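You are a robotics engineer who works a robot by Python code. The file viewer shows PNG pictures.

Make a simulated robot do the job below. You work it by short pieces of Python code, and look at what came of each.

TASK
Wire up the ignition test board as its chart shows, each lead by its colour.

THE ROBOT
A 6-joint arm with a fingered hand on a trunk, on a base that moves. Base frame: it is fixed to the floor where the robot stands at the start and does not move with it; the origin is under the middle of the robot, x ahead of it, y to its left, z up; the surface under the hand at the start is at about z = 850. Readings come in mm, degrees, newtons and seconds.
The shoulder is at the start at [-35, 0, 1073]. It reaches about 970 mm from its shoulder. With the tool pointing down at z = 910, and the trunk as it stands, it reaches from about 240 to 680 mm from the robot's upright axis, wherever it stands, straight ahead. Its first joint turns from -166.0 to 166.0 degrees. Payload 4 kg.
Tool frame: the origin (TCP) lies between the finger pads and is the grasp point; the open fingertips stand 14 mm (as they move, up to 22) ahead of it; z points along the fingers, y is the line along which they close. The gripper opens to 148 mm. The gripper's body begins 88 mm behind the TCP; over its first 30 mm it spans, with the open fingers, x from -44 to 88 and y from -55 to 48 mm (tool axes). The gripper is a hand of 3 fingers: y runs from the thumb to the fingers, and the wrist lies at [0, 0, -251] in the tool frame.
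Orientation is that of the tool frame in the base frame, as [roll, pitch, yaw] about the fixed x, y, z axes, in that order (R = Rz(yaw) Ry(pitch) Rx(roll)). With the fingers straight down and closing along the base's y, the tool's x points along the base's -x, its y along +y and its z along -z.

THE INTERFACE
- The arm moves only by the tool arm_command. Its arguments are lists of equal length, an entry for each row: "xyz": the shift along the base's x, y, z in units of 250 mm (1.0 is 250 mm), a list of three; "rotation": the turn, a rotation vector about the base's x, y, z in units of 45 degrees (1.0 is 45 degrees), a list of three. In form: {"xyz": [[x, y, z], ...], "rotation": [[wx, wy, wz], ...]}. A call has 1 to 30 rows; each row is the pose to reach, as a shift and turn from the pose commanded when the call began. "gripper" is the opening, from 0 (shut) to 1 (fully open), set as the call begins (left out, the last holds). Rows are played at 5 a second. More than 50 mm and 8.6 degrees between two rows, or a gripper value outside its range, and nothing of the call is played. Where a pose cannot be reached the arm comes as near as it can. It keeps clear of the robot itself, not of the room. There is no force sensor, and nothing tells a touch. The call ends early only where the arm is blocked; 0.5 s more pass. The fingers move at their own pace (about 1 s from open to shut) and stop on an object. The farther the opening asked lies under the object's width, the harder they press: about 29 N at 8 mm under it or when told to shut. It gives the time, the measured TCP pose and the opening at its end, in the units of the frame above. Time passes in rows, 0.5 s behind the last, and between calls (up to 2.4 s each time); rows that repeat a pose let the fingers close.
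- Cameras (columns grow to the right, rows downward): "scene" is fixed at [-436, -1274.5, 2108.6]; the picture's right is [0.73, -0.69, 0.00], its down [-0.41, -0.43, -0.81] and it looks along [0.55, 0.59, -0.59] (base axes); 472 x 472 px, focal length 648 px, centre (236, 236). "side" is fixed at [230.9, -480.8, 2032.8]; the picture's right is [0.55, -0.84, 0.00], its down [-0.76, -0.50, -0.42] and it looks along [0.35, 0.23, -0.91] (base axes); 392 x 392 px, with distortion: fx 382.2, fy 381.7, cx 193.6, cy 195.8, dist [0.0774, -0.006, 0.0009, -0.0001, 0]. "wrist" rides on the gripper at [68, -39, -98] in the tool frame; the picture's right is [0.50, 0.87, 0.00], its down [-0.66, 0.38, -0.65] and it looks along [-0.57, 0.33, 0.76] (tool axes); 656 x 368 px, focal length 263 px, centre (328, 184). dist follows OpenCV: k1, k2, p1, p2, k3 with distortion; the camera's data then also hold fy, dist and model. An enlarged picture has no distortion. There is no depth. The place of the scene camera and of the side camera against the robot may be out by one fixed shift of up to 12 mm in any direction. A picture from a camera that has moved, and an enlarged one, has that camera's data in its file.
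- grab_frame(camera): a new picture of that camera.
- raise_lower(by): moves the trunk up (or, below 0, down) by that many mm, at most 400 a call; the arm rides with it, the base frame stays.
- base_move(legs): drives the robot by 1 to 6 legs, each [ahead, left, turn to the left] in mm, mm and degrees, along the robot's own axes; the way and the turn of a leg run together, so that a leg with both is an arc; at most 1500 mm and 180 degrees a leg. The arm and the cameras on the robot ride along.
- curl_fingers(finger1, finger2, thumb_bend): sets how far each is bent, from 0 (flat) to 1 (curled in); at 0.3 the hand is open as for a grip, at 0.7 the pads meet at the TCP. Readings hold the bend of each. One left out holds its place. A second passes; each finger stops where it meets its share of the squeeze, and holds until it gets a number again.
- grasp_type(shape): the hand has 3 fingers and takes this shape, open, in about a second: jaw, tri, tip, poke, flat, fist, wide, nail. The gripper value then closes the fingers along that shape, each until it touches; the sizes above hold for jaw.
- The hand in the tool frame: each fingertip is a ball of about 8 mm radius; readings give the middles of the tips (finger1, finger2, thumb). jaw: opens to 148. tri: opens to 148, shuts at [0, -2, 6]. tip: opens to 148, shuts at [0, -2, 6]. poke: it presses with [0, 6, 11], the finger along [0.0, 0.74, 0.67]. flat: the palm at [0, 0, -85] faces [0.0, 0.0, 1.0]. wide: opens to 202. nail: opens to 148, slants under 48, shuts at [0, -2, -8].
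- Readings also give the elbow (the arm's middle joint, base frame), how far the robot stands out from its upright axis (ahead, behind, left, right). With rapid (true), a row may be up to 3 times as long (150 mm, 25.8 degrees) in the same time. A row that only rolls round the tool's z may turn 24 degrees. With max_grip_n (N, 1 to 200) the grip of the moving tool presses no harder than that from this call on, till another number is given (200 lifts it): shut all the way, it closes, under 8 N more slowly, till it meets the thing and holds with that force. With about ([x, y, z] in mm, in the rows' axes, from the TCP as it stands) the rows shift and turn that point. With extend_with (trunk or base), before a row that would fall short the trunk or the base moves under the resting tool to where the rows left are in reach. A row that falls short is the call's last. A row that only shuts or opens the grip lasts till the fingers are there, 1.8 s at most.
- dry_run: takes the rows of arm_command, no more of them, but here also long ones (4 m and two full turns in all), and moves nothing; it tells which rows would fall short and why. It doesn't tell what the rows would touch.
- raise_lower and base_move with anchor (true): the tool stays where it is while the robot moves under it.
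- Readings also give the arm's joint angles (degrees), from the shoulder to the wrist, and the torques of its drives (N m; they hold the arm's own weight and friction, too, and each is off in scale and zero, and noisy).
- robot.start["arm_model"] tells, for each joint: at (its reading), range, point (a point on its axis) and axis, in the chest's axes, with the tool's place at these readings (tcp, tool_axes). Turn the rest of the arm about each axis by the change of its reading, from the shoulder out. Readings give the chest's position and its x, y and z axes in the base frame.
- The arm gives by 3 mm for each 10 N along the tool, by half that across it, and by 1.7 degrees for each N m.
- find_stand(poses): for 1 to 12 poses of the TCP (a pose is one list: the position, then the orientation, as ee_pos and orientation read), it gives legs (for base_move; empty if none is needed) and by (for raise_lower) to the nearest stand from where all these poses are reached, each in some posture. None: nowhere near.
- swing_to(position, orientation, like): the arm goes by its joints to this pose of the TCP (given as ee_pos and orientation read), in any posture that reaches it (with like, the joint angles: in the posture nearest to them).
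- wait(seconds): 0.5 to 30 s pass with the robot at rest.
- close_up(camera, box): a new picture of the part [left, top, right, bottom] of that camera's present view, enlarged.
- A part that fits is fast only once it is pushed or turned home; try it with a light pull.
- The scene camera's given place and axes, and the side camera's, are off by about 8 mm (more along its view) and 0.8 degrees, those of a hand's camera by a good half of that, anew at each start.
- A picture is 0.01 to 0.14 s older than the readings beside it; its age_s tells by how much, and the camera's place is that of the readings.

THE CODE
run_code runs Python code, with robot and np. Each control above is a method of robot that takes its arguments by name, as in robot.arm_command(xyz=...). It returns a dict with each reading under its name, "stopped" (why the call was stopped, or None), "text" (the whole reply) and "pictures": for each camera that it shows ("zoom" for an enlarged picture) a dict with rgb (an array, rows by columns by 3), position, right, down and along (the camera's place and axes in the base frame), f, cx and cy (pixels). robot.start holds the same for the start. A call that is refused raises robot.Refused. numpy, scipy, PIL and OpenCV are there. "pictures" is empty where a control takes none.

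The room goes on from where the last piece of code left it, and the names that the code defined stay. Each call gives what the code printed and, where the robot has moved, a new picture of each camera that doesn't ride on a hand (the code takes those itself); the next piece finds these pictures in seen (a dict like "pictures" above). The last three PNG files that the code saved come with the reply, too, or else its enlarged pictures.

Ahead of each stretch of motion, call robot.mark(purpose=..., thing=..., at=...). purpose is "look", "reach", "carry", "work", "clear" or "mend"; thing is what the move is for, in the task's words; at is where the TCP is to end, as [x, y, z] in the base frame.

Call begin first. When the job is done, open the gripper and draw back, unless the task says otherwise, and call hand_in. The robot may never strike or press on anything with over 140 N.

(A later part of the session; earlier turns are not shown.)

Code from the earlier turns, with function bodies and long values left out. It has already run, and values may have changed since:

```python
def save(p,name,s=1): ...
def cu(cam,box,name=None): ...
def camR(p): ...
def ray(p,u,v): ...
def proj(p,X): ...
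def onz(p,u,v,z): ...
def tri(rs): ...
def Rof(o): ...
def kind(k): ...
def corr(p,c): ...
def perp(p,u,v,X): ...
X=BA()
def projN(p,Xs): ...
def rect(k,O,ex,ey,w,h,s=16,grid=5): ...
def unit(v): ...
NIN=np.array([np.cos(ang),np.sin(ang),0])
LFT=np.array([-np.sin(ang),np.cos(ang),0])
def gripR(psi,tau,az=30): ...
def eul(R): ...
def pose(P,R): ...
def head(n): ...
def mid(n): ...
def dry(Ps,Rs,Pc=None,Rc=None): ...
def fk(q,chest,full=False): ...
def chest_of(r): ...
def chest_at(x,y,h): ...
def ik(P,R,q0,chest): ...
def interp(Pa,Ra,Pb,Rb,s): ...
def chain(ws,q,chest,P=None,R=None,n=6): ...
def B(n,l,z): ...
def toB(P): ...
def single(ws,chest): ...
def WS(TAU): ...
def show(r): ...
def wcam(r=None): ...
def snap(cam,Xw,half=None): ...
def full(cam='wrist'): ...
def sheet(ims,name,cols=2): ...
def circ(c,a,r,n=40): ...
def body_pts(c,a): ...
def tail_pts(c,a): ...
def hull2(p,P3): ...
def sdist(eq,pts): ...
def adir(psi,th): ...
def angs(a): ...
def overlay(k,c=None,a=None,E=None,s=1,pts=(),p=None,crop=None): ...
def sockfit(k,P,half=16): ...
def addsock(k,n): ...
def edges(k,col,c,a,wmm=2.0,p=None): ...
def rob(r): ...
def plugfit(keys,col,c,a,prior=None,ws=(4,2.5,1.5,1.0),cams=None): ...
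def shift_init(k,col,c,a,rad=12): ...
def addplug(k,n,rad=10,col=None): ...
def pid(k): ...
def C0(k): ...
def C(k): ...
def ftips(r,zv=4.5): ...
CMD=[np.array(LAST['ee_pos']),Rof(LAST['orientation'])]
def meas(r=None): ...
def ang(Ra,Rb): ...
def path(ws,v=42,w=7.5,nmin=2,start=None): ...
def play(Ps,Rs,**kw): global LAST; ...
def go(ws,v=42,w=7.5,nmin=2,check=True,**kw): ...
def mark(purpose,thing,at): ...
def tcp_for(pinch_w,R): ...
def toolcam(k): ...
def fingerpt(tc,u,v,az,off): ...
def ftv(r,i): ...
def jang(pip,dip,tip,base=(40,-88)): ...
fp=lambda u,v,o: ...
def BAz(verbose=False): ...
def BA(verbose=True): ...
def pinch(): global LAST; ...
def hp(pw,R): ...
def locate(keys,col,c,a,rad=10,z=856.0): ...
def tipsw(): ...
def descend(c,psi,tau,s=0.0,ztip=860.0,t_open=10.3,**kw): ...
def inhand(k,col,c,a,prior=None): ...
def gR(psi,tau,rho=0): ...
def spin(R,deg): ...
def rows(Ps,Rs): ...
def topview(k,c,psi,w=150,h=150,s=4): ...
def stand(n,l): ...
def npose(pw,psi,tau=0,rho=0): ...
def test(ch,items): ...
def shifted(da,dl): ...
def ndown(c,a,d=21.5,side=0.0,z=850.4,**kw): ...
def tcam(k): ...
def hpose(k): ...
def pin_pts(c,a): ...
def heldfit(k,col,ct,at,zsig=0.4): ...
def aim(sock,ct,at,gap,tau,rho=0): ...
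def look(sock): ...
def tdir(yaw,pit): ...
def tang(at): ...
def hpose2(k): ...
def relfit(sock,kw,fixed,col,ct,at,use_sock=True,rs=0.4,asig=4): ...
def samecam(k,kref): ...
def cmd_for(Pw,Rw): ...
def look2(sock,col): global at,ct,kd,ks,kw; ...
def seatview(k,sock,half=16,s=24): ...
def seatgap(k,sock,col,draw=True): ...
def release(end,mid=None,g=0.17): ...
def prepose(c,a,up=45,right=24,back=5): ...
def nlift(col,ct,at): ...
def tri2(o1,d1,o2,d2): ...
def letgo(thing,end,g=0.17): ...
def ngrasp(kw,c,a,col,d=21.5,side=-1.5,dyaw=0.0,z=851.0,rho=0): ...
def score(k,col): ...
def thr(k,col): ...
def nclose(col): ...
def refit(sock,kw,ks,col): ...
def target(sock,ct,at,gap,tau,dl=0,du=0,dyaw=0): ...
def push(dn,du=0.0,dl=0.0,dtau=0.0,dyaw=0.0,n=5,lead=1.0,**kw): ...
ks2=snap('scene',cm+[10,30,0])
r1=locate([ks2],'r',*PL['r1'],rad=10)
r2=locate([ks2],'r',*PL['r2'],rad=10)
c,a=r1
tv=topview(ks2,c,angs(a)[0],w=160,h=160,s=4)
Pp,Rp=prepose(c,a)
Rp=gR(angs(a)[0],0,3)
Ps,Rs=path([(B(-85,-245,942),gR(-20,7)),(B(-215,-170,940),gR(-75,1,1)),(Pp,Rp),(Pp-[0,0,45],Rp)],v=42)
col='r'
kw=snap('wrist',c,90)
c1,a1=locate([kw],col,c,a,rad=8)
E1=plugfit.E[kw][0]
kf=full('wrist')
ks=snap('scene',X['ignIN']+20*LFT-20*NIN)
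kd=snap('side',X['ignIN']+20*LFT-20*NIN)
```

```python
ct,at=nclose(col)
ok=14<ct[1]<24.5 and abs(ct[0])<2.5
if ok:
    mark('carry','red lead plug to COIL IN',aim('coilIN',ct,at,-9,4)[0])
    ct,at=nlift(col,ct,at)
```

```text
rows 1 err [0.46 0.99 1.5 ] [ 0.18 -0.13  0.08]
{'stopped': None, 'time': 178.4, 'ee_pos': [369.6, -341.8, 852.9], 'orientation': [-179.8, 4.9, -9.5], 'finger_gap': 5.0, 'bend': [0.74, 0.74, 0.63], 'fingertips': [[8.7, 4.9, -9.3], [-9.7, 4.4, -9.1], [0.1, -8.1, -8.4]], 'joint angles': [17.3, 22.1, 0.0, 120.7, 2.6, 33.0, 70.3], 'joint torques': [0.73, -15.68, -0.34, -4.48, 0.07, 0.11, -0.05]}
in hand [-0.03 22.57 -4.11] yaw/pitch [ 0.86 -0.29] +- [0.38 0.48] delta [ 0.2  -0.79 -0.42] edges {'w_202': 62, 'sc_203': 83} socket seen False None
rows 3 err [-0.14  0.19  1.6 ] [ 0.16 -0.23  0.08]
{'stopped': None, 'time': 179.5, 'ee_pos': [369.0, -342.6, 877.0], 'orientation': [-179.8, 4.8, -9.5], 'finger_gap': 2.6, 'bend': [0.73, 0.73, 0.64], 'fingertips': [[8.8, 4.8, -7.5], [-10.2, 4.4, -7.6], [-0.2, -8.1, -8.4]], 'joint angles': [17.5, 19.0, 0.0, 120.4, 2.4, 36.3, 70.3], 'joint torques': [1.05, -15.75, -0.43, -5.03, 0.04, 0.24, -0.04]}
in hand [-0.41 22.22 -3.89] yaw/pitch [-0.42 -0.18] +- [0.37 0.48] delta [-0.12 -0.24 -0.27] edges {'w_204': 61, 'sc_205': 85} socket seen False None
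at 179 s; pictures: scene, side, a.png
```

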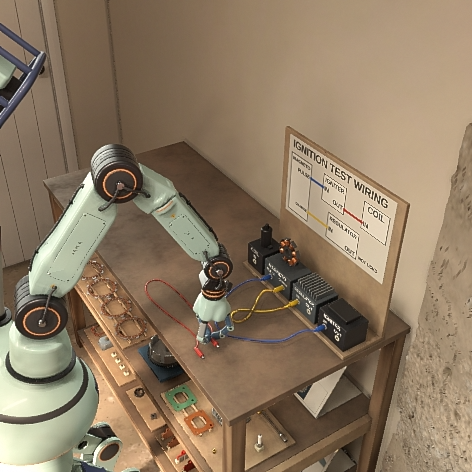

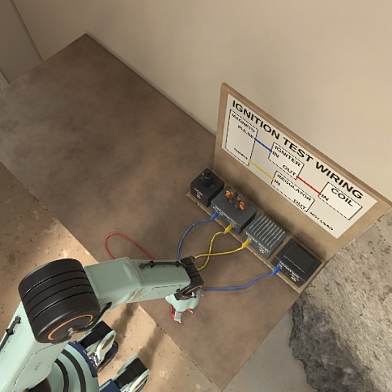

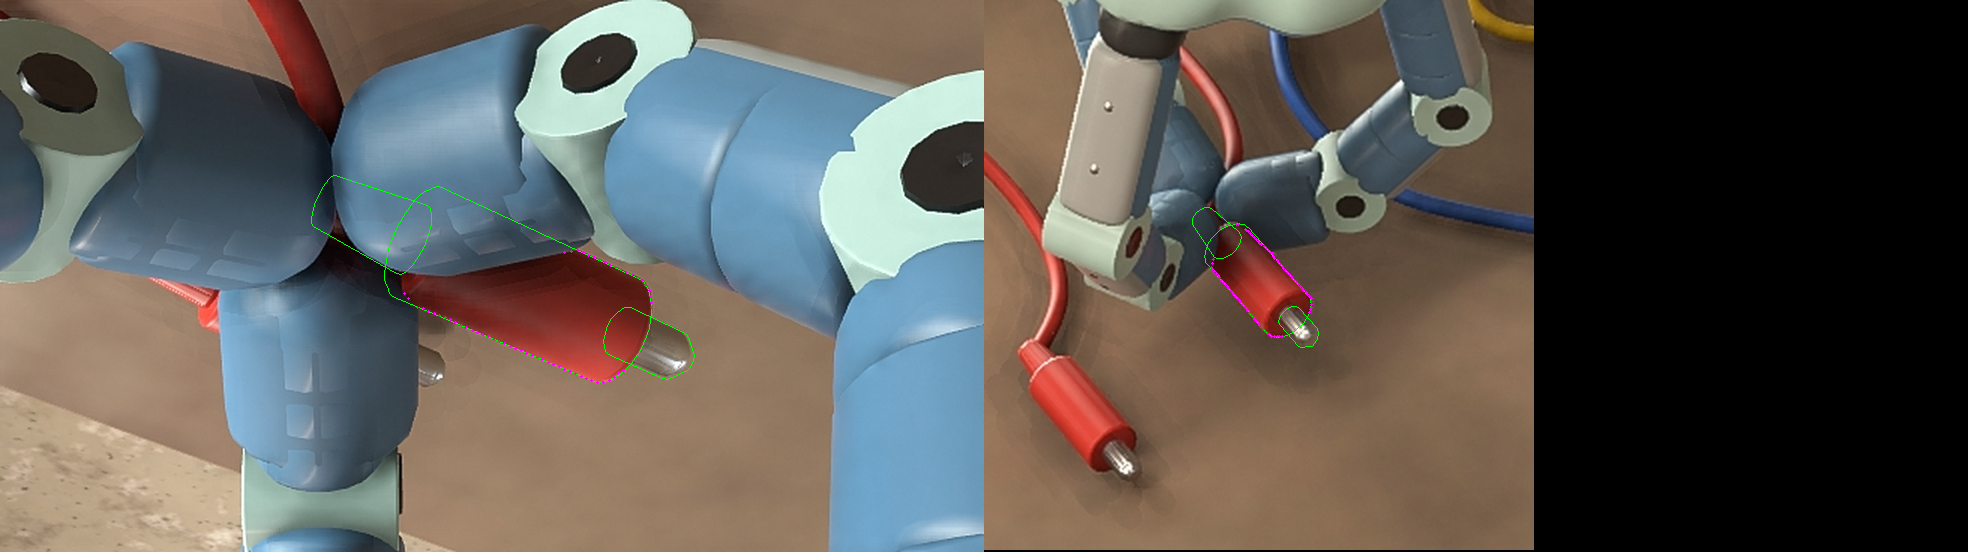

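```python
sock='coilIN'
Pa,Ra=aim(sock,ct,at,13,2.5); print(toB(CMD[0]),toB(Pa))
r=go([(B(-215,-85,935),gR(-75,0,2)),(B(-140,10,945),gR(-40,1)),(B(-92,76,912),gR(-15,2.5)),(Pa,Ra)],v=36,w=7)
kw,ks,kd=look(sock); ct,at=refit(sock,kw,ks,col)
```

```text
[-274.14 -110.45  875.4 ] [-57.    84.2  885.89]
rows 17 err [-0.98  1.21 -0.99] [-0.18  0.13 -0.22]
{'stopped': None, 'time': 183.2, 'ee_pos': [617.4, -190.2, 884.9], 'orientation': [177.6, 0.2, 79.6], 'finger_gap': 2.6, 'bend': [0.73, 0.73, 0.64], 'fingertips': [[8.8, 4.8, -7.5], [-10.2, 4.4, -7.6], [-0.2, -8.1, -8.4]], 'joint angles': [-6.8, 37.6, 0.0, 80.7, -2.1, 50.0, 8.8], 'joint torques': [-0.2, -22.74, -0.44, -6.49, 0.06, 0.0, 0.01]}
in hand [-0.65 22.56 -3.81] yaw/pitch [-0.4  -0.47] +- [0.53 0.65] delta [ 1.02  0.86 -0.78] edges {'w_206': 59, 'sc_207': 38} socket seen True 6.37
tip vs socket (n,l,u) [-12.07   1.39  -1.55] plug yaw/pitch in world [-0.2  2. ] true-cmd [ 0.89  1.65 -1.35]
at 183 s; pictures: scene, side, a.png
```

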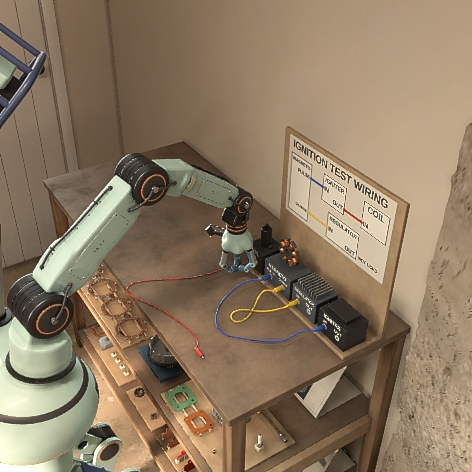

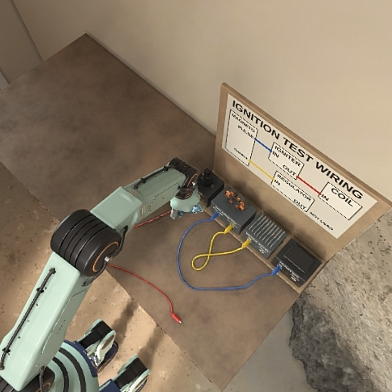

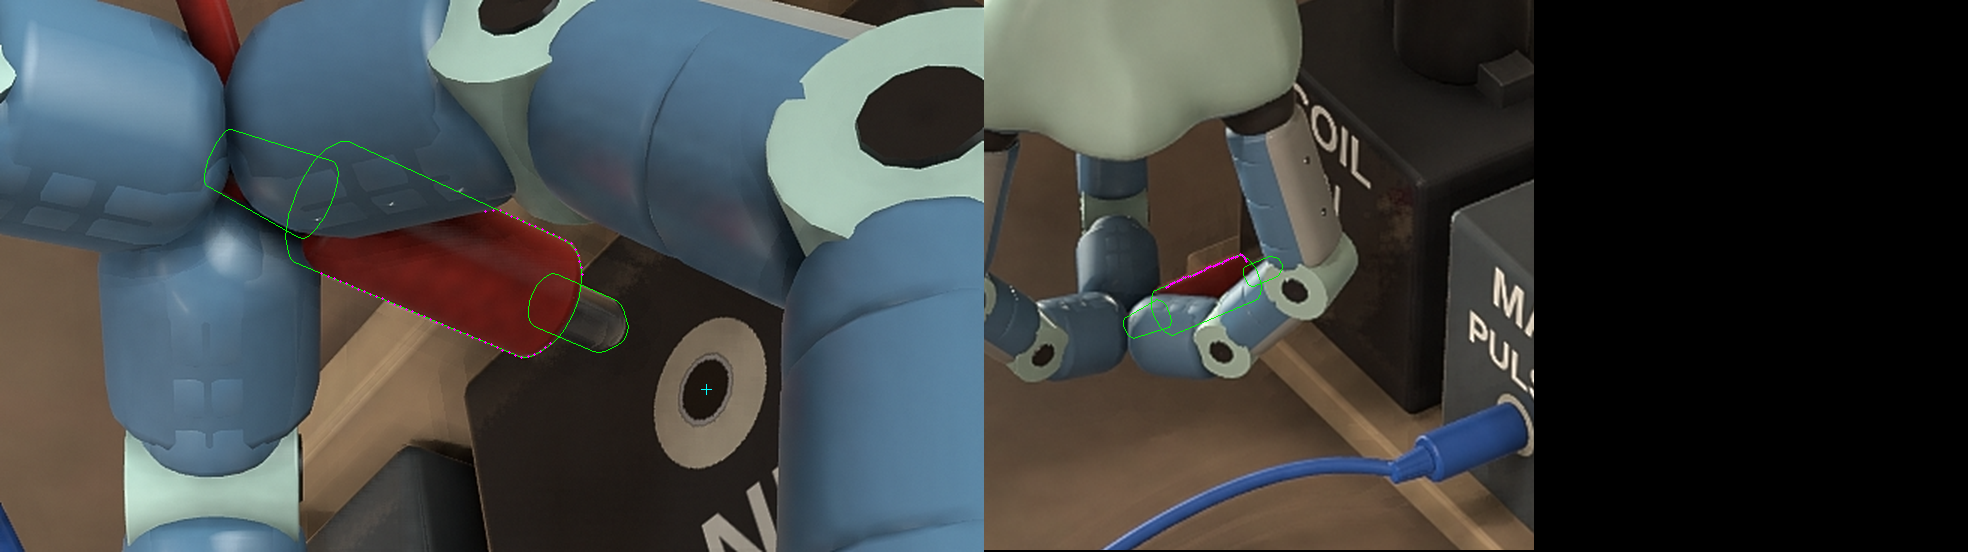

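```python
r=go([cmd_for(*target(sock,ct,at,2,2.0,dl=0.2,du=-0.3))],v=4.5)
kw,ks,kd=look(sock); ct,at=refit(sock,kw,ks,col)
```

```text
rows 4 err [0.01 1.08 0.59] [-0.11 -0.15 -0.05]
{'stopped': None, 'time': 184.5, 'ee_pos': [628.0, -193.5, 888.1], 'orientation': [177.8, -0.1, 80.0], 'finger_gap': 2.6, 'bend': [0.73, 0.73, 0.64], 'fingertips': [[8.8, 4.8, -7.5], [-10.2, 4.4, -7.6], [-0.2, -8.1, -8.4]], 'joint angles': [-6.4, 38.8, 0.0, 77.6, -1.5, 52.1, 7.5], 'joint torques': [-0.5, -22.82, -0.44, -6.58, -0.03, -0.01, 0.03]}
in hand [-0.86 22.63 -3.56] yaw/pitch [1.51 1.93] +- [0.58 0.7 ] delta [ 0.78  0.23 -0.78] edges {'w_209': 59, 'sc_210': 38} socket seen True 6.06
tip vs socket (n,l,u) [-2.73  1.16  1.66] plug yaw/pitch in world [2.1 4.2] true-cmd [ 0.24  2.09 -0.25]
at 184 s; pictures: scene, side, a.png
```

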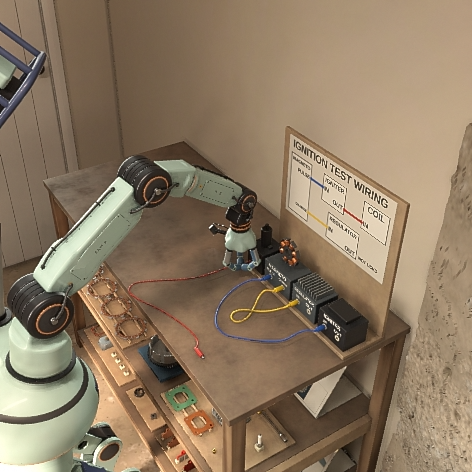

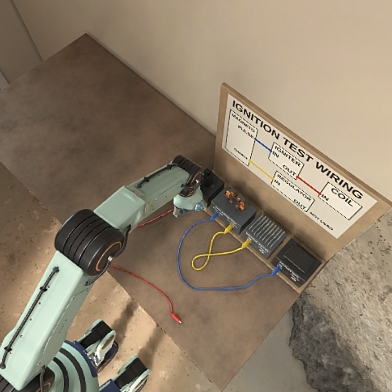

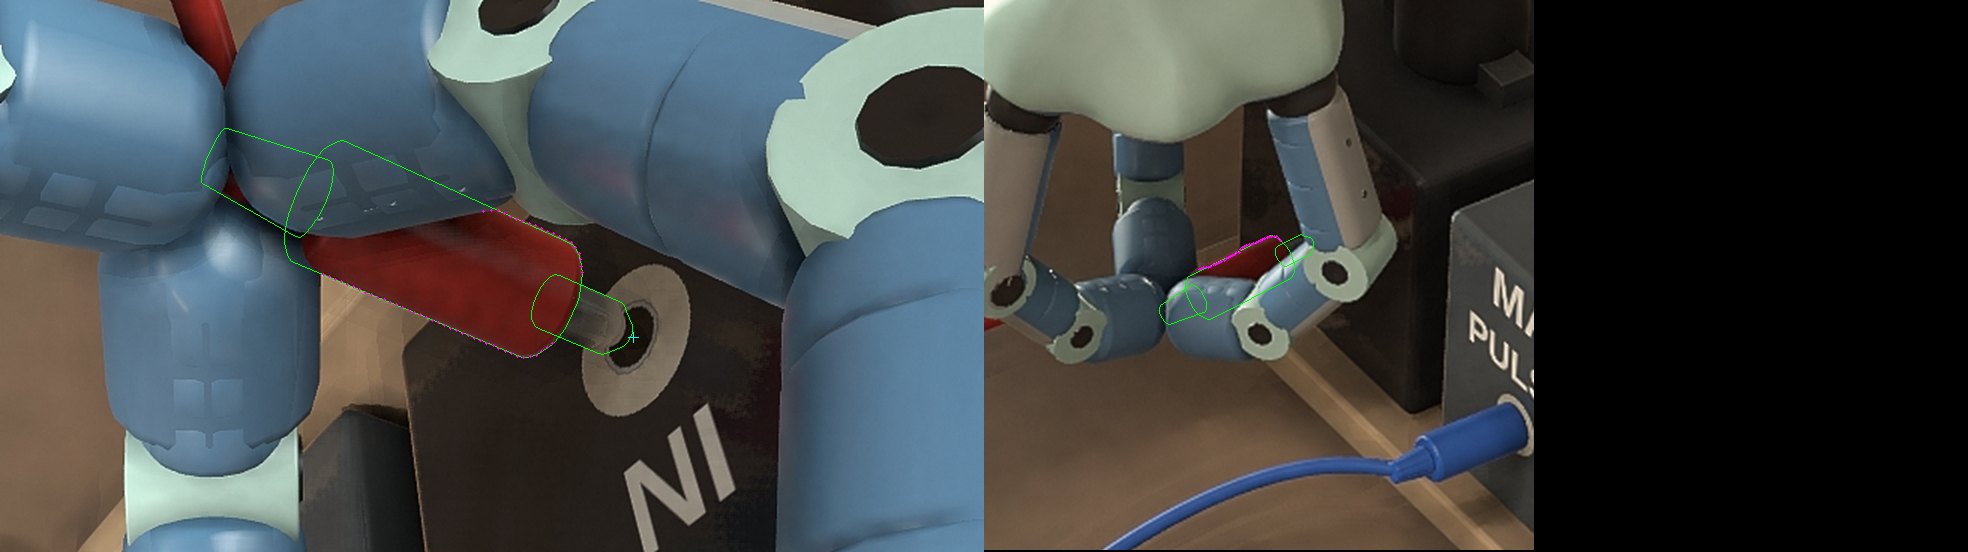

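```python
ct,at=relfit(sock,kw,[ks],col,np.array([-0.45,22.4,-3.88]),tdir(-0.4,-0.3),rs=0.2,asig=0.25)
```

```text
in hand [-0.53 22.5  -3.96] yaw/pitch [-0.38 -0.25] +- [0.2  0.22] delta [ 0.77  0.24 -0.77] edges {'w_209': 59, 'sc_210': 38} socket seen True 6.06
tip vs socket (n,l,u) [-2.83  0.77  1.22] plug yaw/pitch in world [0.2 2. ] true-cmd [ 0.23  2.1  -0.25]
at 184 s; pictures: a.png
```

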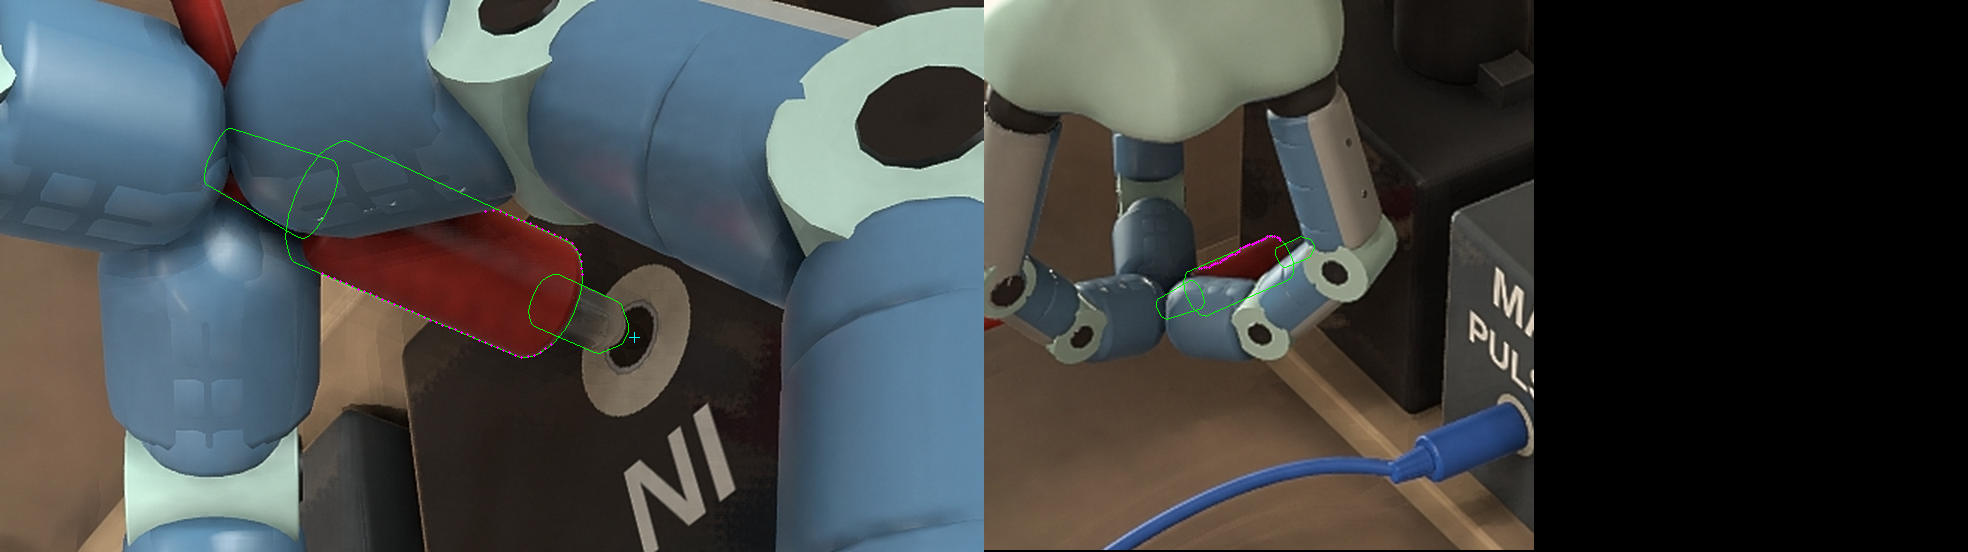

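```python
mark('work','red lead plug into COIL IN',aim(sock,ct,at,-9,6)[0])
W=[cmd_for(*target(sock,ct,at,g_,2.0,dl=0.0,du=0.2)) for g_ in (1.6,-0.5,-2.6,-4.5)]
r=play([w_[0] for w_ in W],[w_[1] for w_ in W])
look2(sock,col)
```

```text
rows 4 err [-0.45  0.63 -0.08] [-0.06 -0.4   0.15]
{'stopped': None, 'time': 185.6, 'ee_pos': [634.6, -195.9, 886.6], 'orientation': [177.8, -0.1, 80.0], 'finger_gap': 2.3, 'bend': [0.73, 0.74, 0.63], 'fingertips': [[9.3, 4.2, -7.5], [-10.2, 3.3, -8.0], [-0.2, -8.1, -8.4]], 'joint angles': [-6.3, 40.0, 0.0, 75.5, -1.5, 53.1, 7.3], 'joint torques': [-0.13, -23.23, -0.41, -8.56, -0.07, -0.76, -0.01]}
in hand [-0.52 21.45 -4.19] yaw/pitch [0.88 1.86] +- [0.59 0.73] delta [-0.33 -0.28 -0.56] edges {'w_212': 58, 'sc_213': 37} socket seen False None
tip vs socket (n,l,u) [ 2.3  -0.25  1.06] plug yaw/pitch in world [1.5 4.1] true-cmd [-0.99  1.4  -0.55]
at 186 s; pictures: scene, side, a.png, b.png
```

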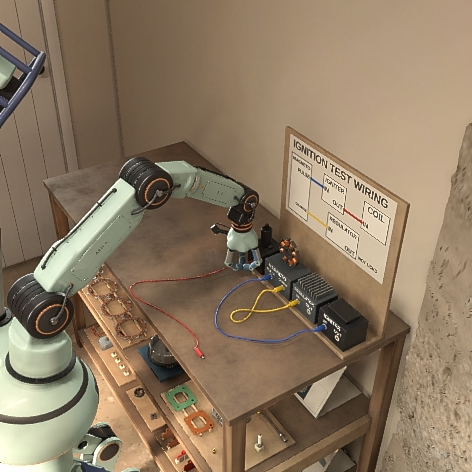

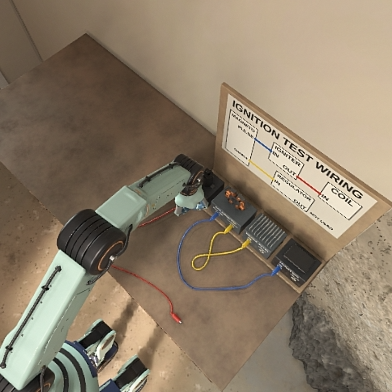

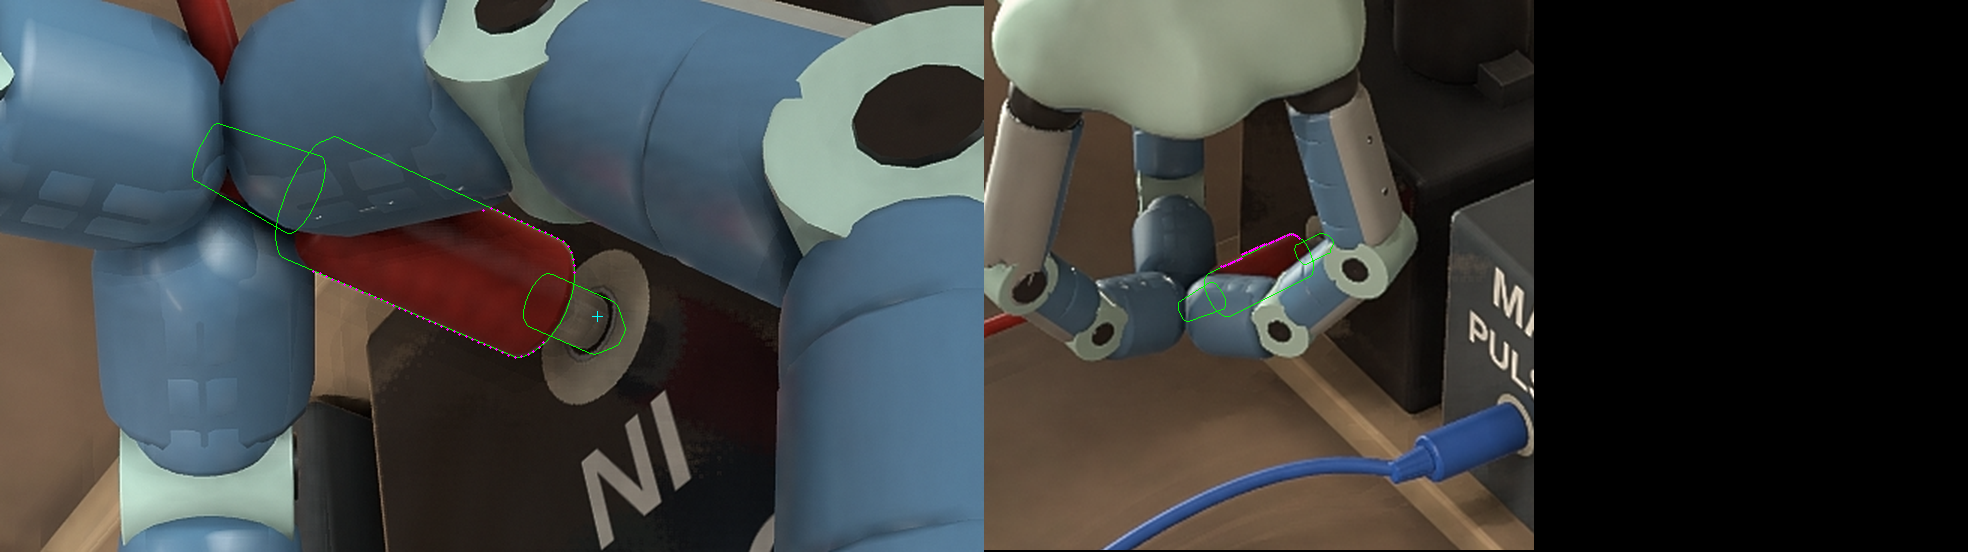

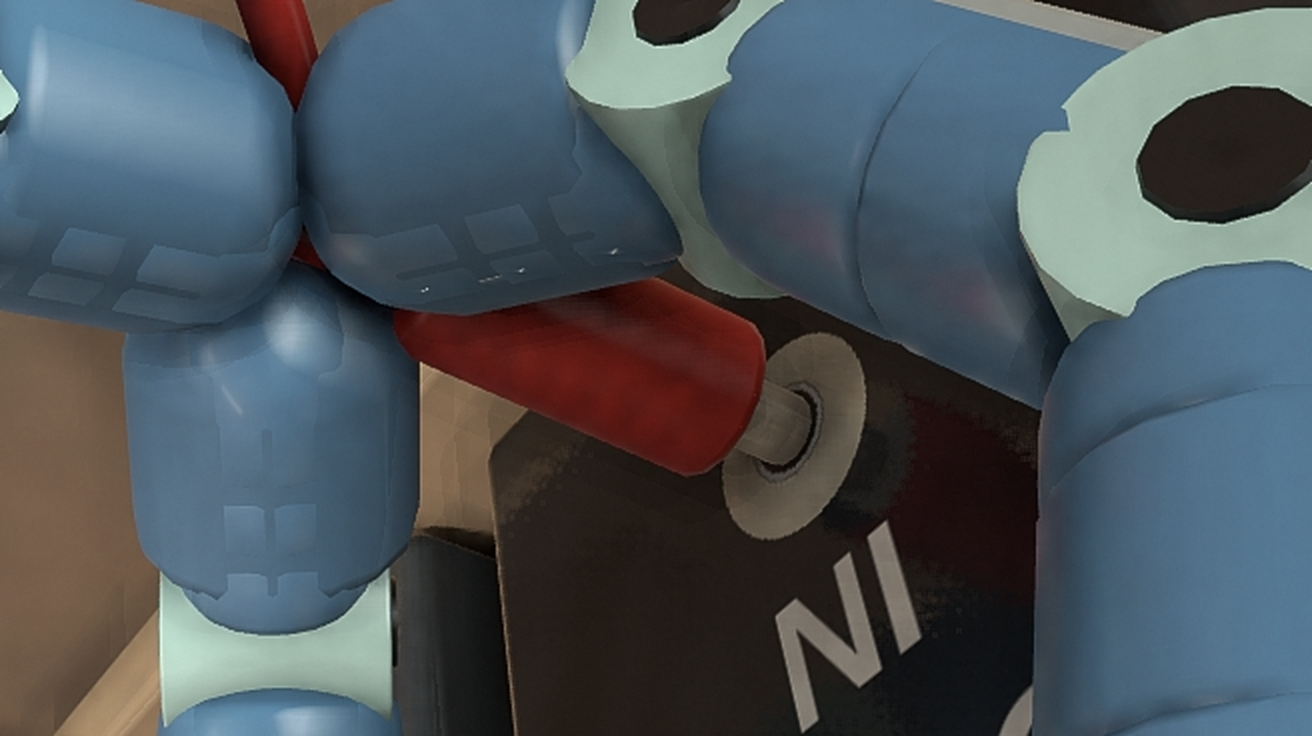

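```python
r=push(11.5,du=2.0,dtau=4.5,n=9,gripper=0.0,max_grip_n=12)
look2(sock,col); g,o=seatgap(kw,sock,col); sheet([overlay(kw,s=2),o],'b.png',1)
```

```text
rows 9 err [-4.7   2.51  0.84] [-0.02  0.2   0.25]
{'stopped': None, 'time': 187.8, 'ee_pos': [642.0, -196.2, 888.8], 'orientation': [173.9, 0.0, 80.1], 'finger_gap': 1.3, 'bend': [0.74, 0.74, 0.63], 'fingertips': [[8.3, 3.5, -7.7], [-8.9, 1.4, -7.9], [0.2, -9.6, -7.9]], 'joint angles': [-6.4, 39.0, 0.0, 77.6, -2.3, 48.2, 7.9], 'joint torques': [0.76, -25.37, -0.39, -11.18, -0.27, -2.59, 0.01]}
in hand [-1.33 20.11 -1.62] yaw/pitch [-1.87 -6.31] +- [0.53 0.61] delta [-0.02  0.04  0.02] edges {'w_215': 55, 'sc_216': 38} socket seen False None
tip vs socket (n,l,u) [ 9.26 -1.04  0.64] plug yaw/pitch in world [-1.2 -0.2] true-cmd [-4.26  3.04  0.65]
coilIN ring pts 41 off [ 0.17 -0.59] gap -0.51 yaw/pitch [-0.6  0.4] {'w_215': (54, 0.03)}
at 188 s; pictures: scene, side, a.png, b.png
```

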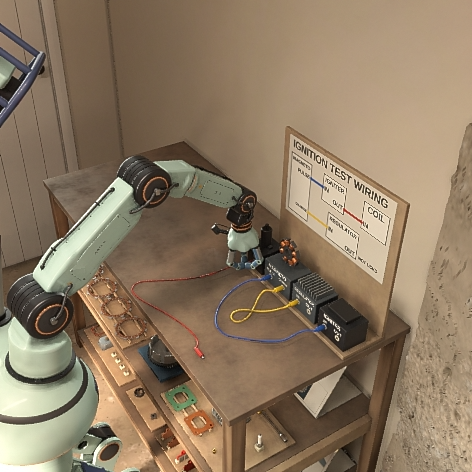

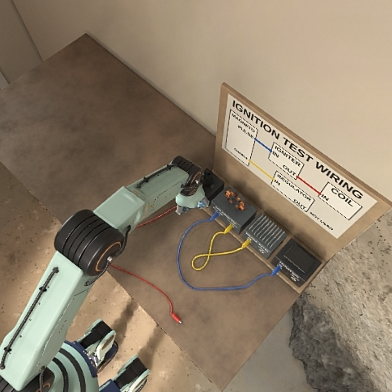

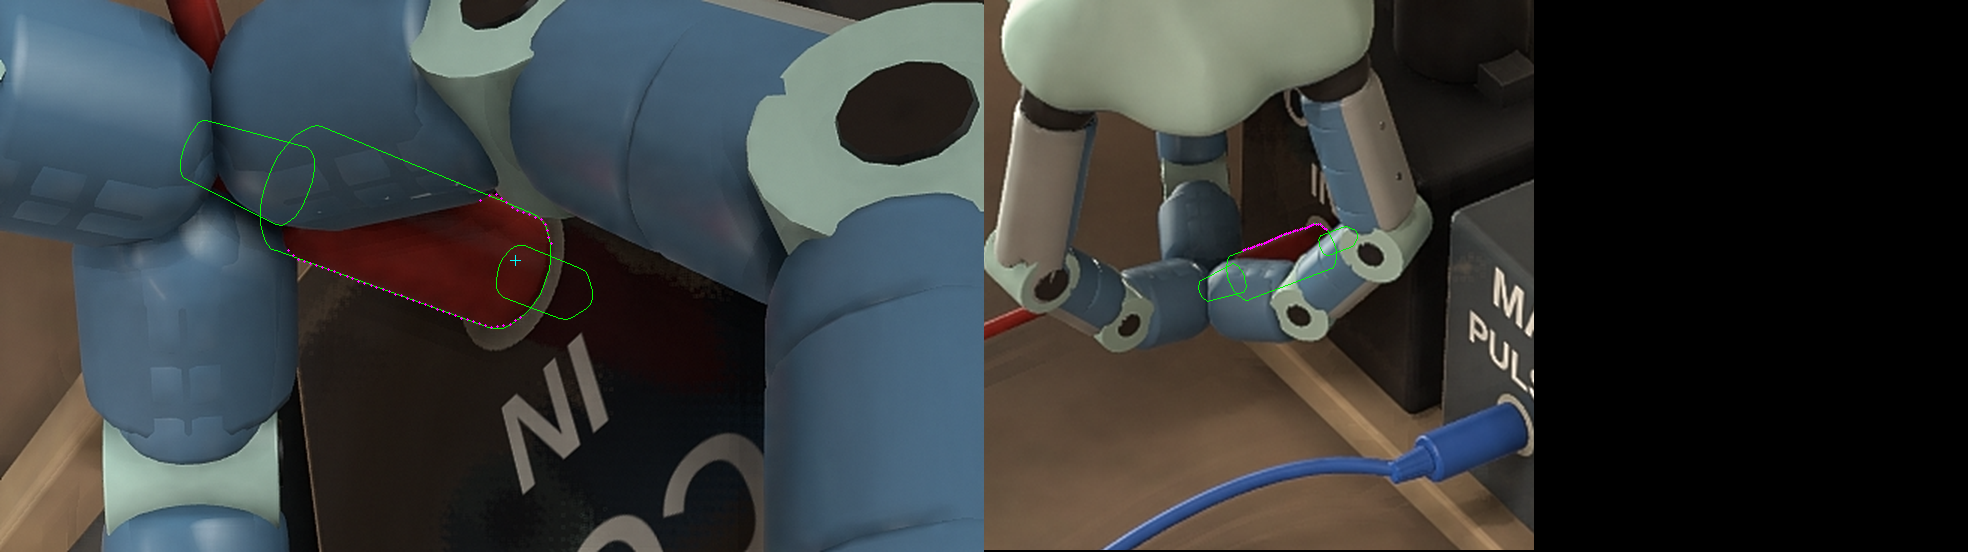

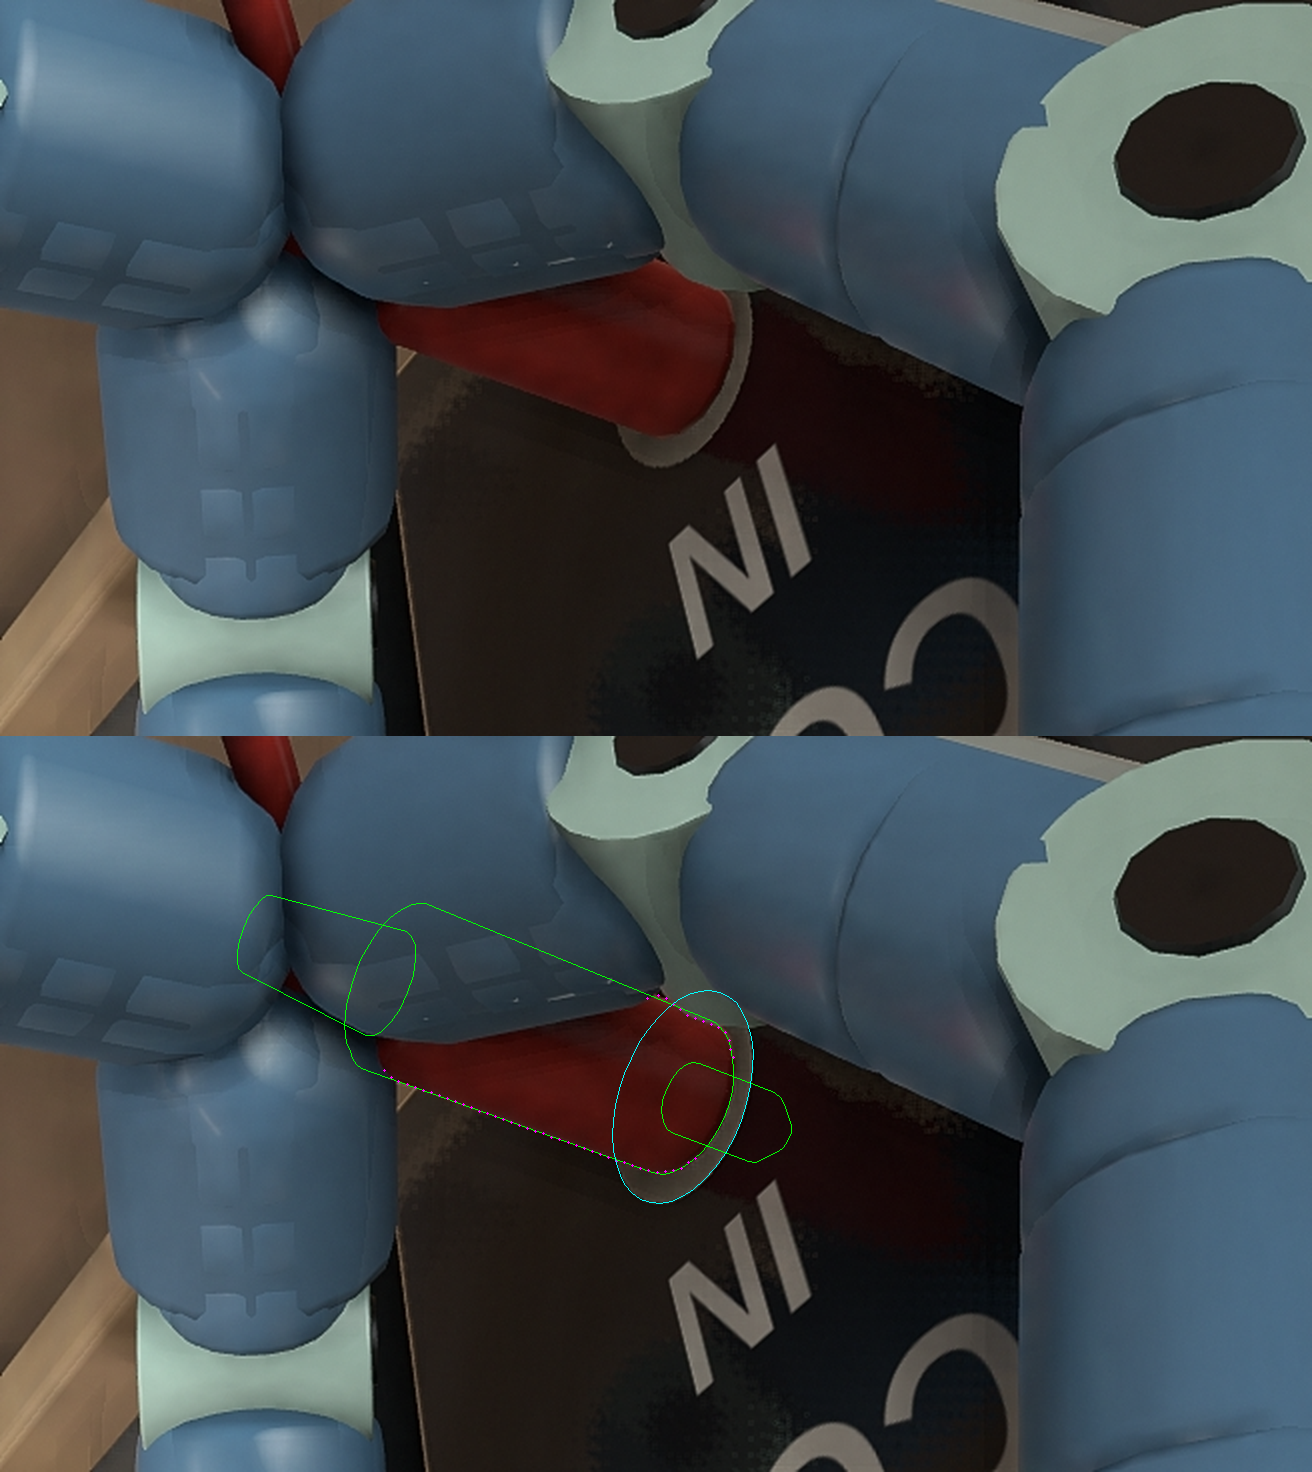

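```python
r=push(-8.5,du=-0.6,n=4)
kw,ks,kd=look(sock); g,o=seatgap(kw,sock,col)
c,a=r2; ks2=snap('scene',c+[10,30,0]); kd2=snap('side',c); ks3=snap('scene',c+[120,160,0],100)
c2,a2=locate([ks2],'r',c,a,rad=14)
sheet([overlay(kw),overlay(ks2,c2,a2,plugfit.E[ks2][0]),topview(ks2,c2,angs(a2)[0],w=120,h=120,s=4),ks3],'a.png')
```

```text
rows 4 err [1.46 0.35 1.34] [-0.05  0.01  0.15]
{'stopped': None, 'time': 188.8, 'ee_pos': [639.8, -196.8, 888.7], 'orientation': [173.7, 0.0, 80.0], 'finger_gap': 0.1, 'bend': [0.73, 0.74, 0.64], 'fingertips': [[9.1, 5.4, -6.6], [-9.1, 3.9, -8.0], [0.6, -7.5, -8.1]], 'joint angles': [-6.4, 38.0, 0.0, 79.5, -2.3, 47.0, 8.0], 'joint torques': [-0.26, -22.17, -0.46, -5.31, -0.04, 0.71, 0.05]}
coilIN ring pts 41 off [ 0.96 -0.04] gap -0.44 yaw/pitch [-0.  -0.1] {'w_218': (51, 0.04)}
plug [ 325.62 -350.29  855.99] [-99.3  -0.1] {'sc_221': (92, 0.05)}
at 189 s; pictures: scene, side, a.png
```

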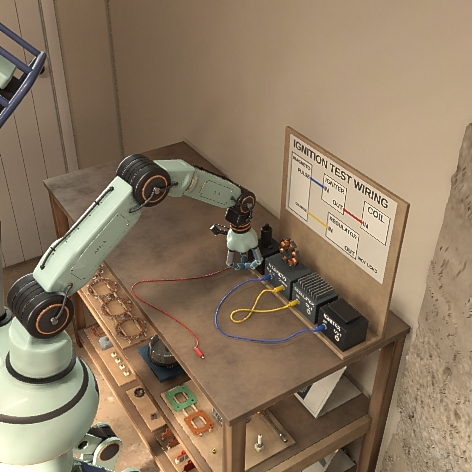

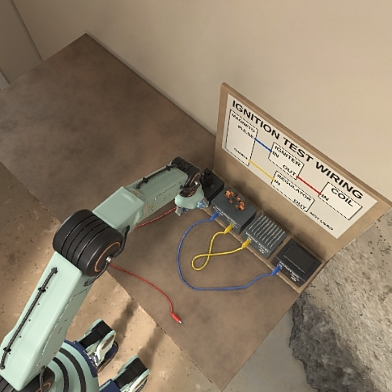

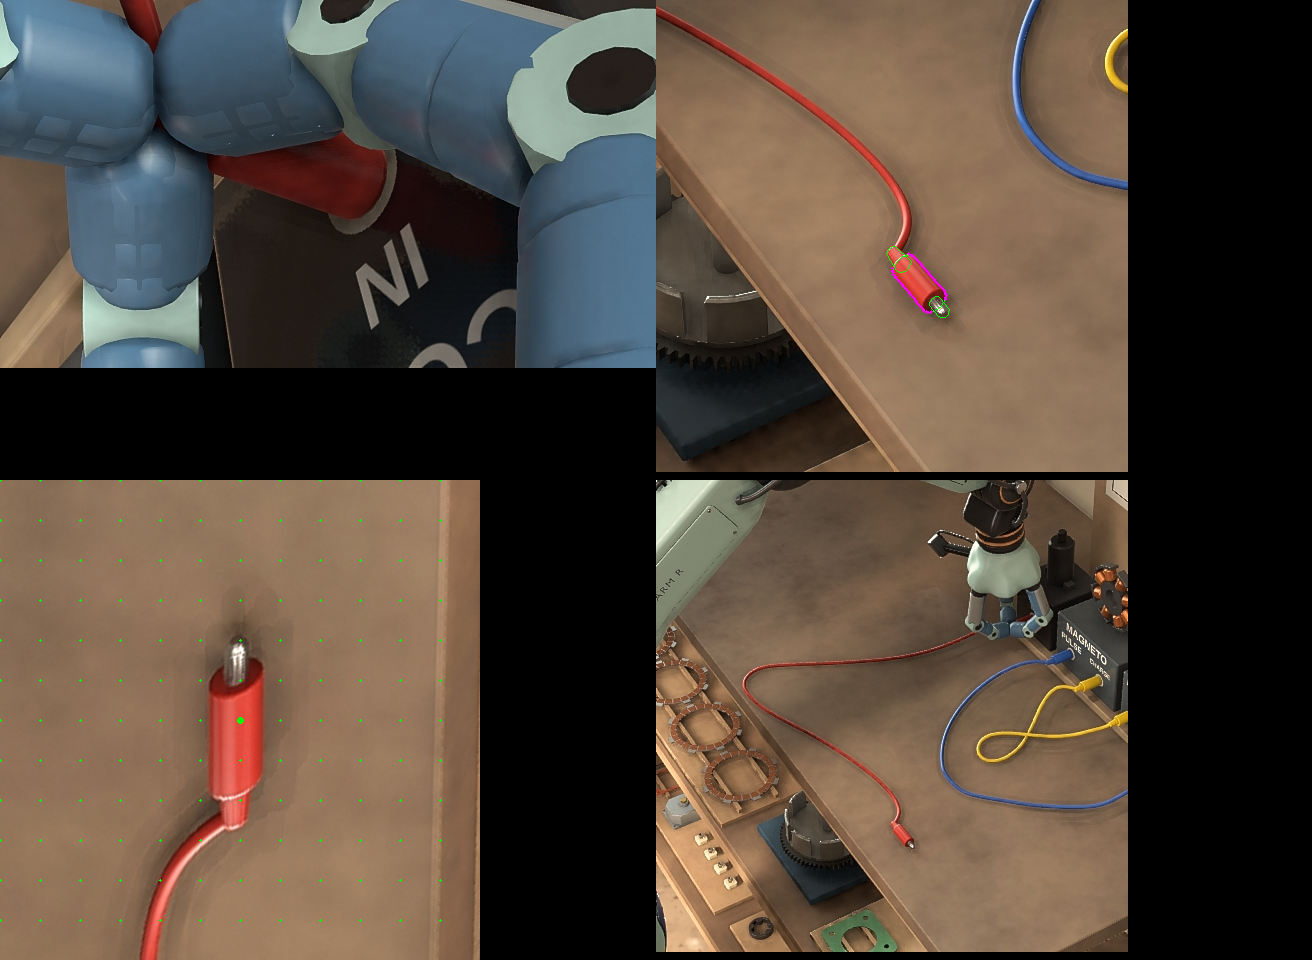

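```python
c,a=c2,a2; Pp,Rp=prepose(c,a)
mid=(B(-82,80,942),gR(-18,4)); ws=[(B(-255,-45,942),gR(-76,1)),(Pp,Rp)]
Ps,Rs=path([mid]+ws+[(npose(c-8.5*a,angs(a)[0])[0]*[1,1,0]+[0,0,851],Rp)],v=42); d=robot.dry_run(**rows(Ps,Rs))['text']; print(d)
if 'every row' in d:
    letgo('red lead plug in COIL IN',mid)
    mark('reach','red lead, second plug',npose(c-8.5*a,angs(a)[0])[0])
    r=go(ws,v=42)
    kw=snap('wrist',c,90); c1,a1=locate([kw],col,c,a,rad=8); E1=plugfit.E[kw][0]; print(hpose(kw)[0]-CMD[0])
    kf=full('wrist'); ks=snap('scene',X['PULSE']+30*LFT-20*NIN); kd=snap('side',X['PULSE']+30*LFT-20*NIN)
    sheet([overlay(kw,c1,a1,E1),kf,ks,kd],'a.png')
```

```text
every row is in reach
fingertips at the last pose, as now bent (base frame): [[335.0, -340.0, 859.0], [318.0, -336.0, 860.0], [328.0, -327.0, 860.0]]
rows 6 err [-1.64  0.73  0.6 ] [-0.16  0.16 -0.  ]
{'stopped': None, 'time': 191.1, 'ee_pos': [591.4, -190.2, 942.6], 'orientation': [176.1, 0.2, 72.0], 'finger_gap': 24.9, 'bend': [0.68, 0.68, 0.56], 'fingertips': [[17.7, 10.5, -8.4], [-18.0, 10.1, -8.1], [0.4, -20.8, -7.7]], 'joint angles': [-7.0, 28.4, 0.0, 87.4, -2.9, 51.3, 17.0], 'joint torques': [-0.12, -19.68, -0.45, -6.92, 0.11, 0.1, -0.03]}
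rows 13 err [-0.74  1.28 -0.4 ] [-0.1   0.02 -0.17]
{'stopped': None, 'time': 194.2, 'ee_pos': [304.6, -324.4, 895.6], 'orientation': [179.9, 0.0, -9.5], 'finger_gap': 24.9, 'bend': [0.68, 0.68, 0.56], 'fingertips': [[17.7, 10.5, -8.4], [-18.0, 10.1, -8.1], [0.4, -20.8, -7.7]], 'joint angles': [21.0, 7.9, 0.0, 135.8, 6.8, 27.7, 63.0], 'joint torques': [0.4, -11.92, -0.4, -4.25, -0.04, 0.03, 0.03]}
plug [ 324.41 -350.73  856.17] [-99.6  -0. ] {'w_224': (83, 0.1)}
[-0.75  1.03  0.08]
at 194 s; pictures: scene, side, a.png
```

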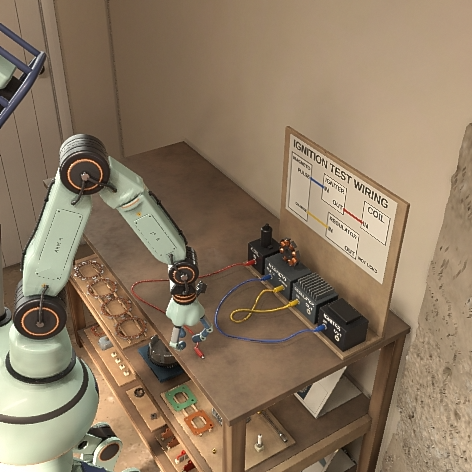

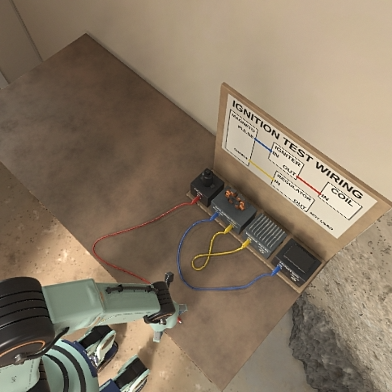

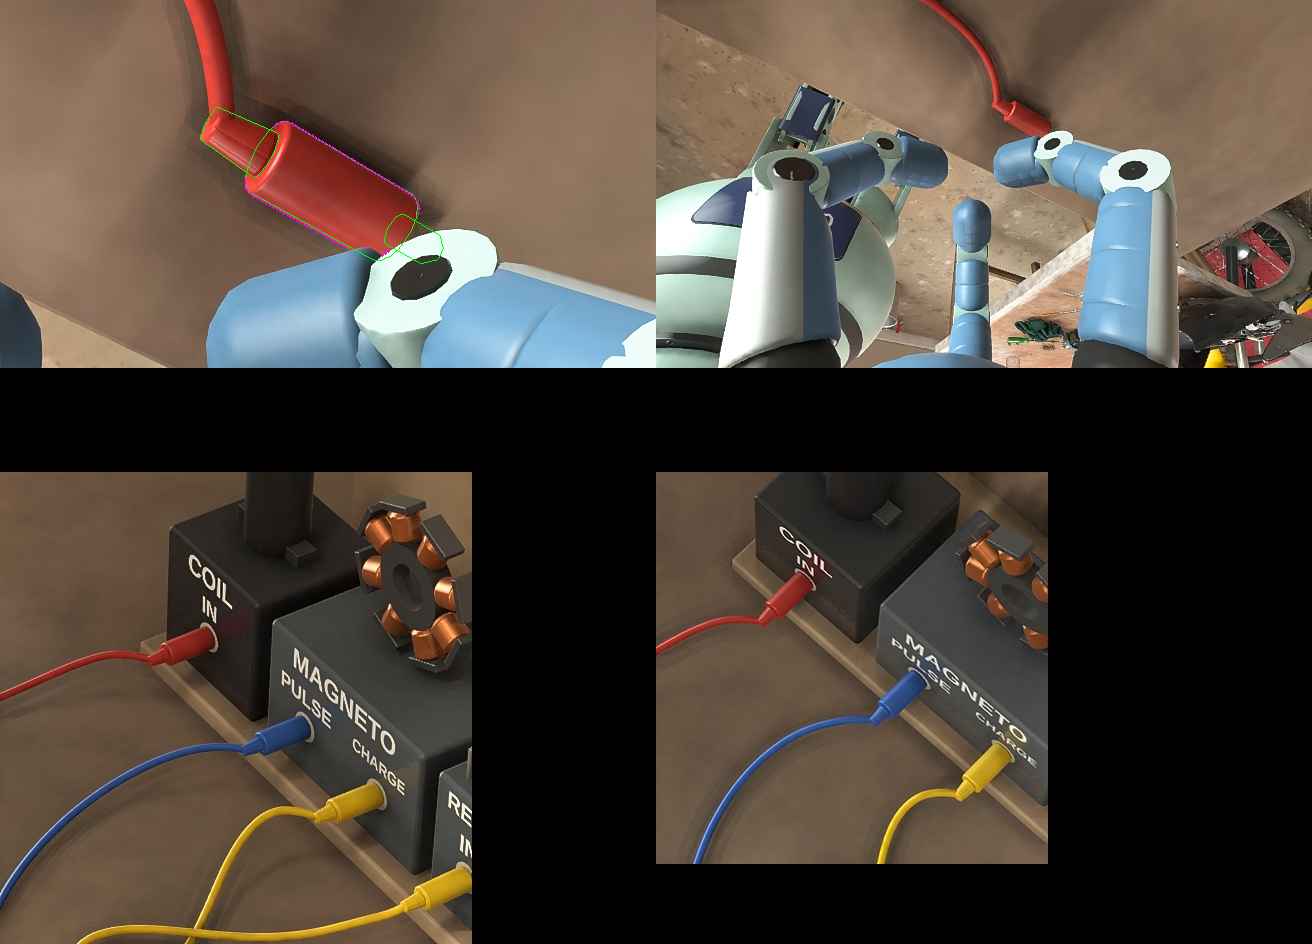

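```python
k4,ct,at=ngrasp(kw,c1,a1,col,d=22.3,side=-0.3,z=851.0)
```

```text
rows 7 err [-2.36  1.35 -0.2 ] [-0.1   0.02  0.03]
{'stopped': None, 'time': 196.1, 'ee_pos': [325.3, -333.8, 850.8], 'orientation': [179.9, 0.0, -9.4], 'finger_gap': 24.9, 'bend': [0.68, 0.68, 0.56], 'fingertips': [[17.7, 10.5, -8.4], [-18.0, 10.1, -8.1], [0.4, -20.8, -7.7]], 'joint angles': [20.1, 16.8, 0.0, 132.4, 7.8, 22.2, 62.6], 'joint torques': [0.95, -13.82, -0.38, -4.02, -0.05, 0.19, 0.0]}
plug [ 324.35 -351.62  856.17] [-99.2   0.1] {'w_228': (67, 0.05)}
before closing, in tool [ 0.76 17.92 -3.5 ] [ 0.1 -0.2] z 852.6 850.8
at 196 s; pictures: scene, side, a.png
```

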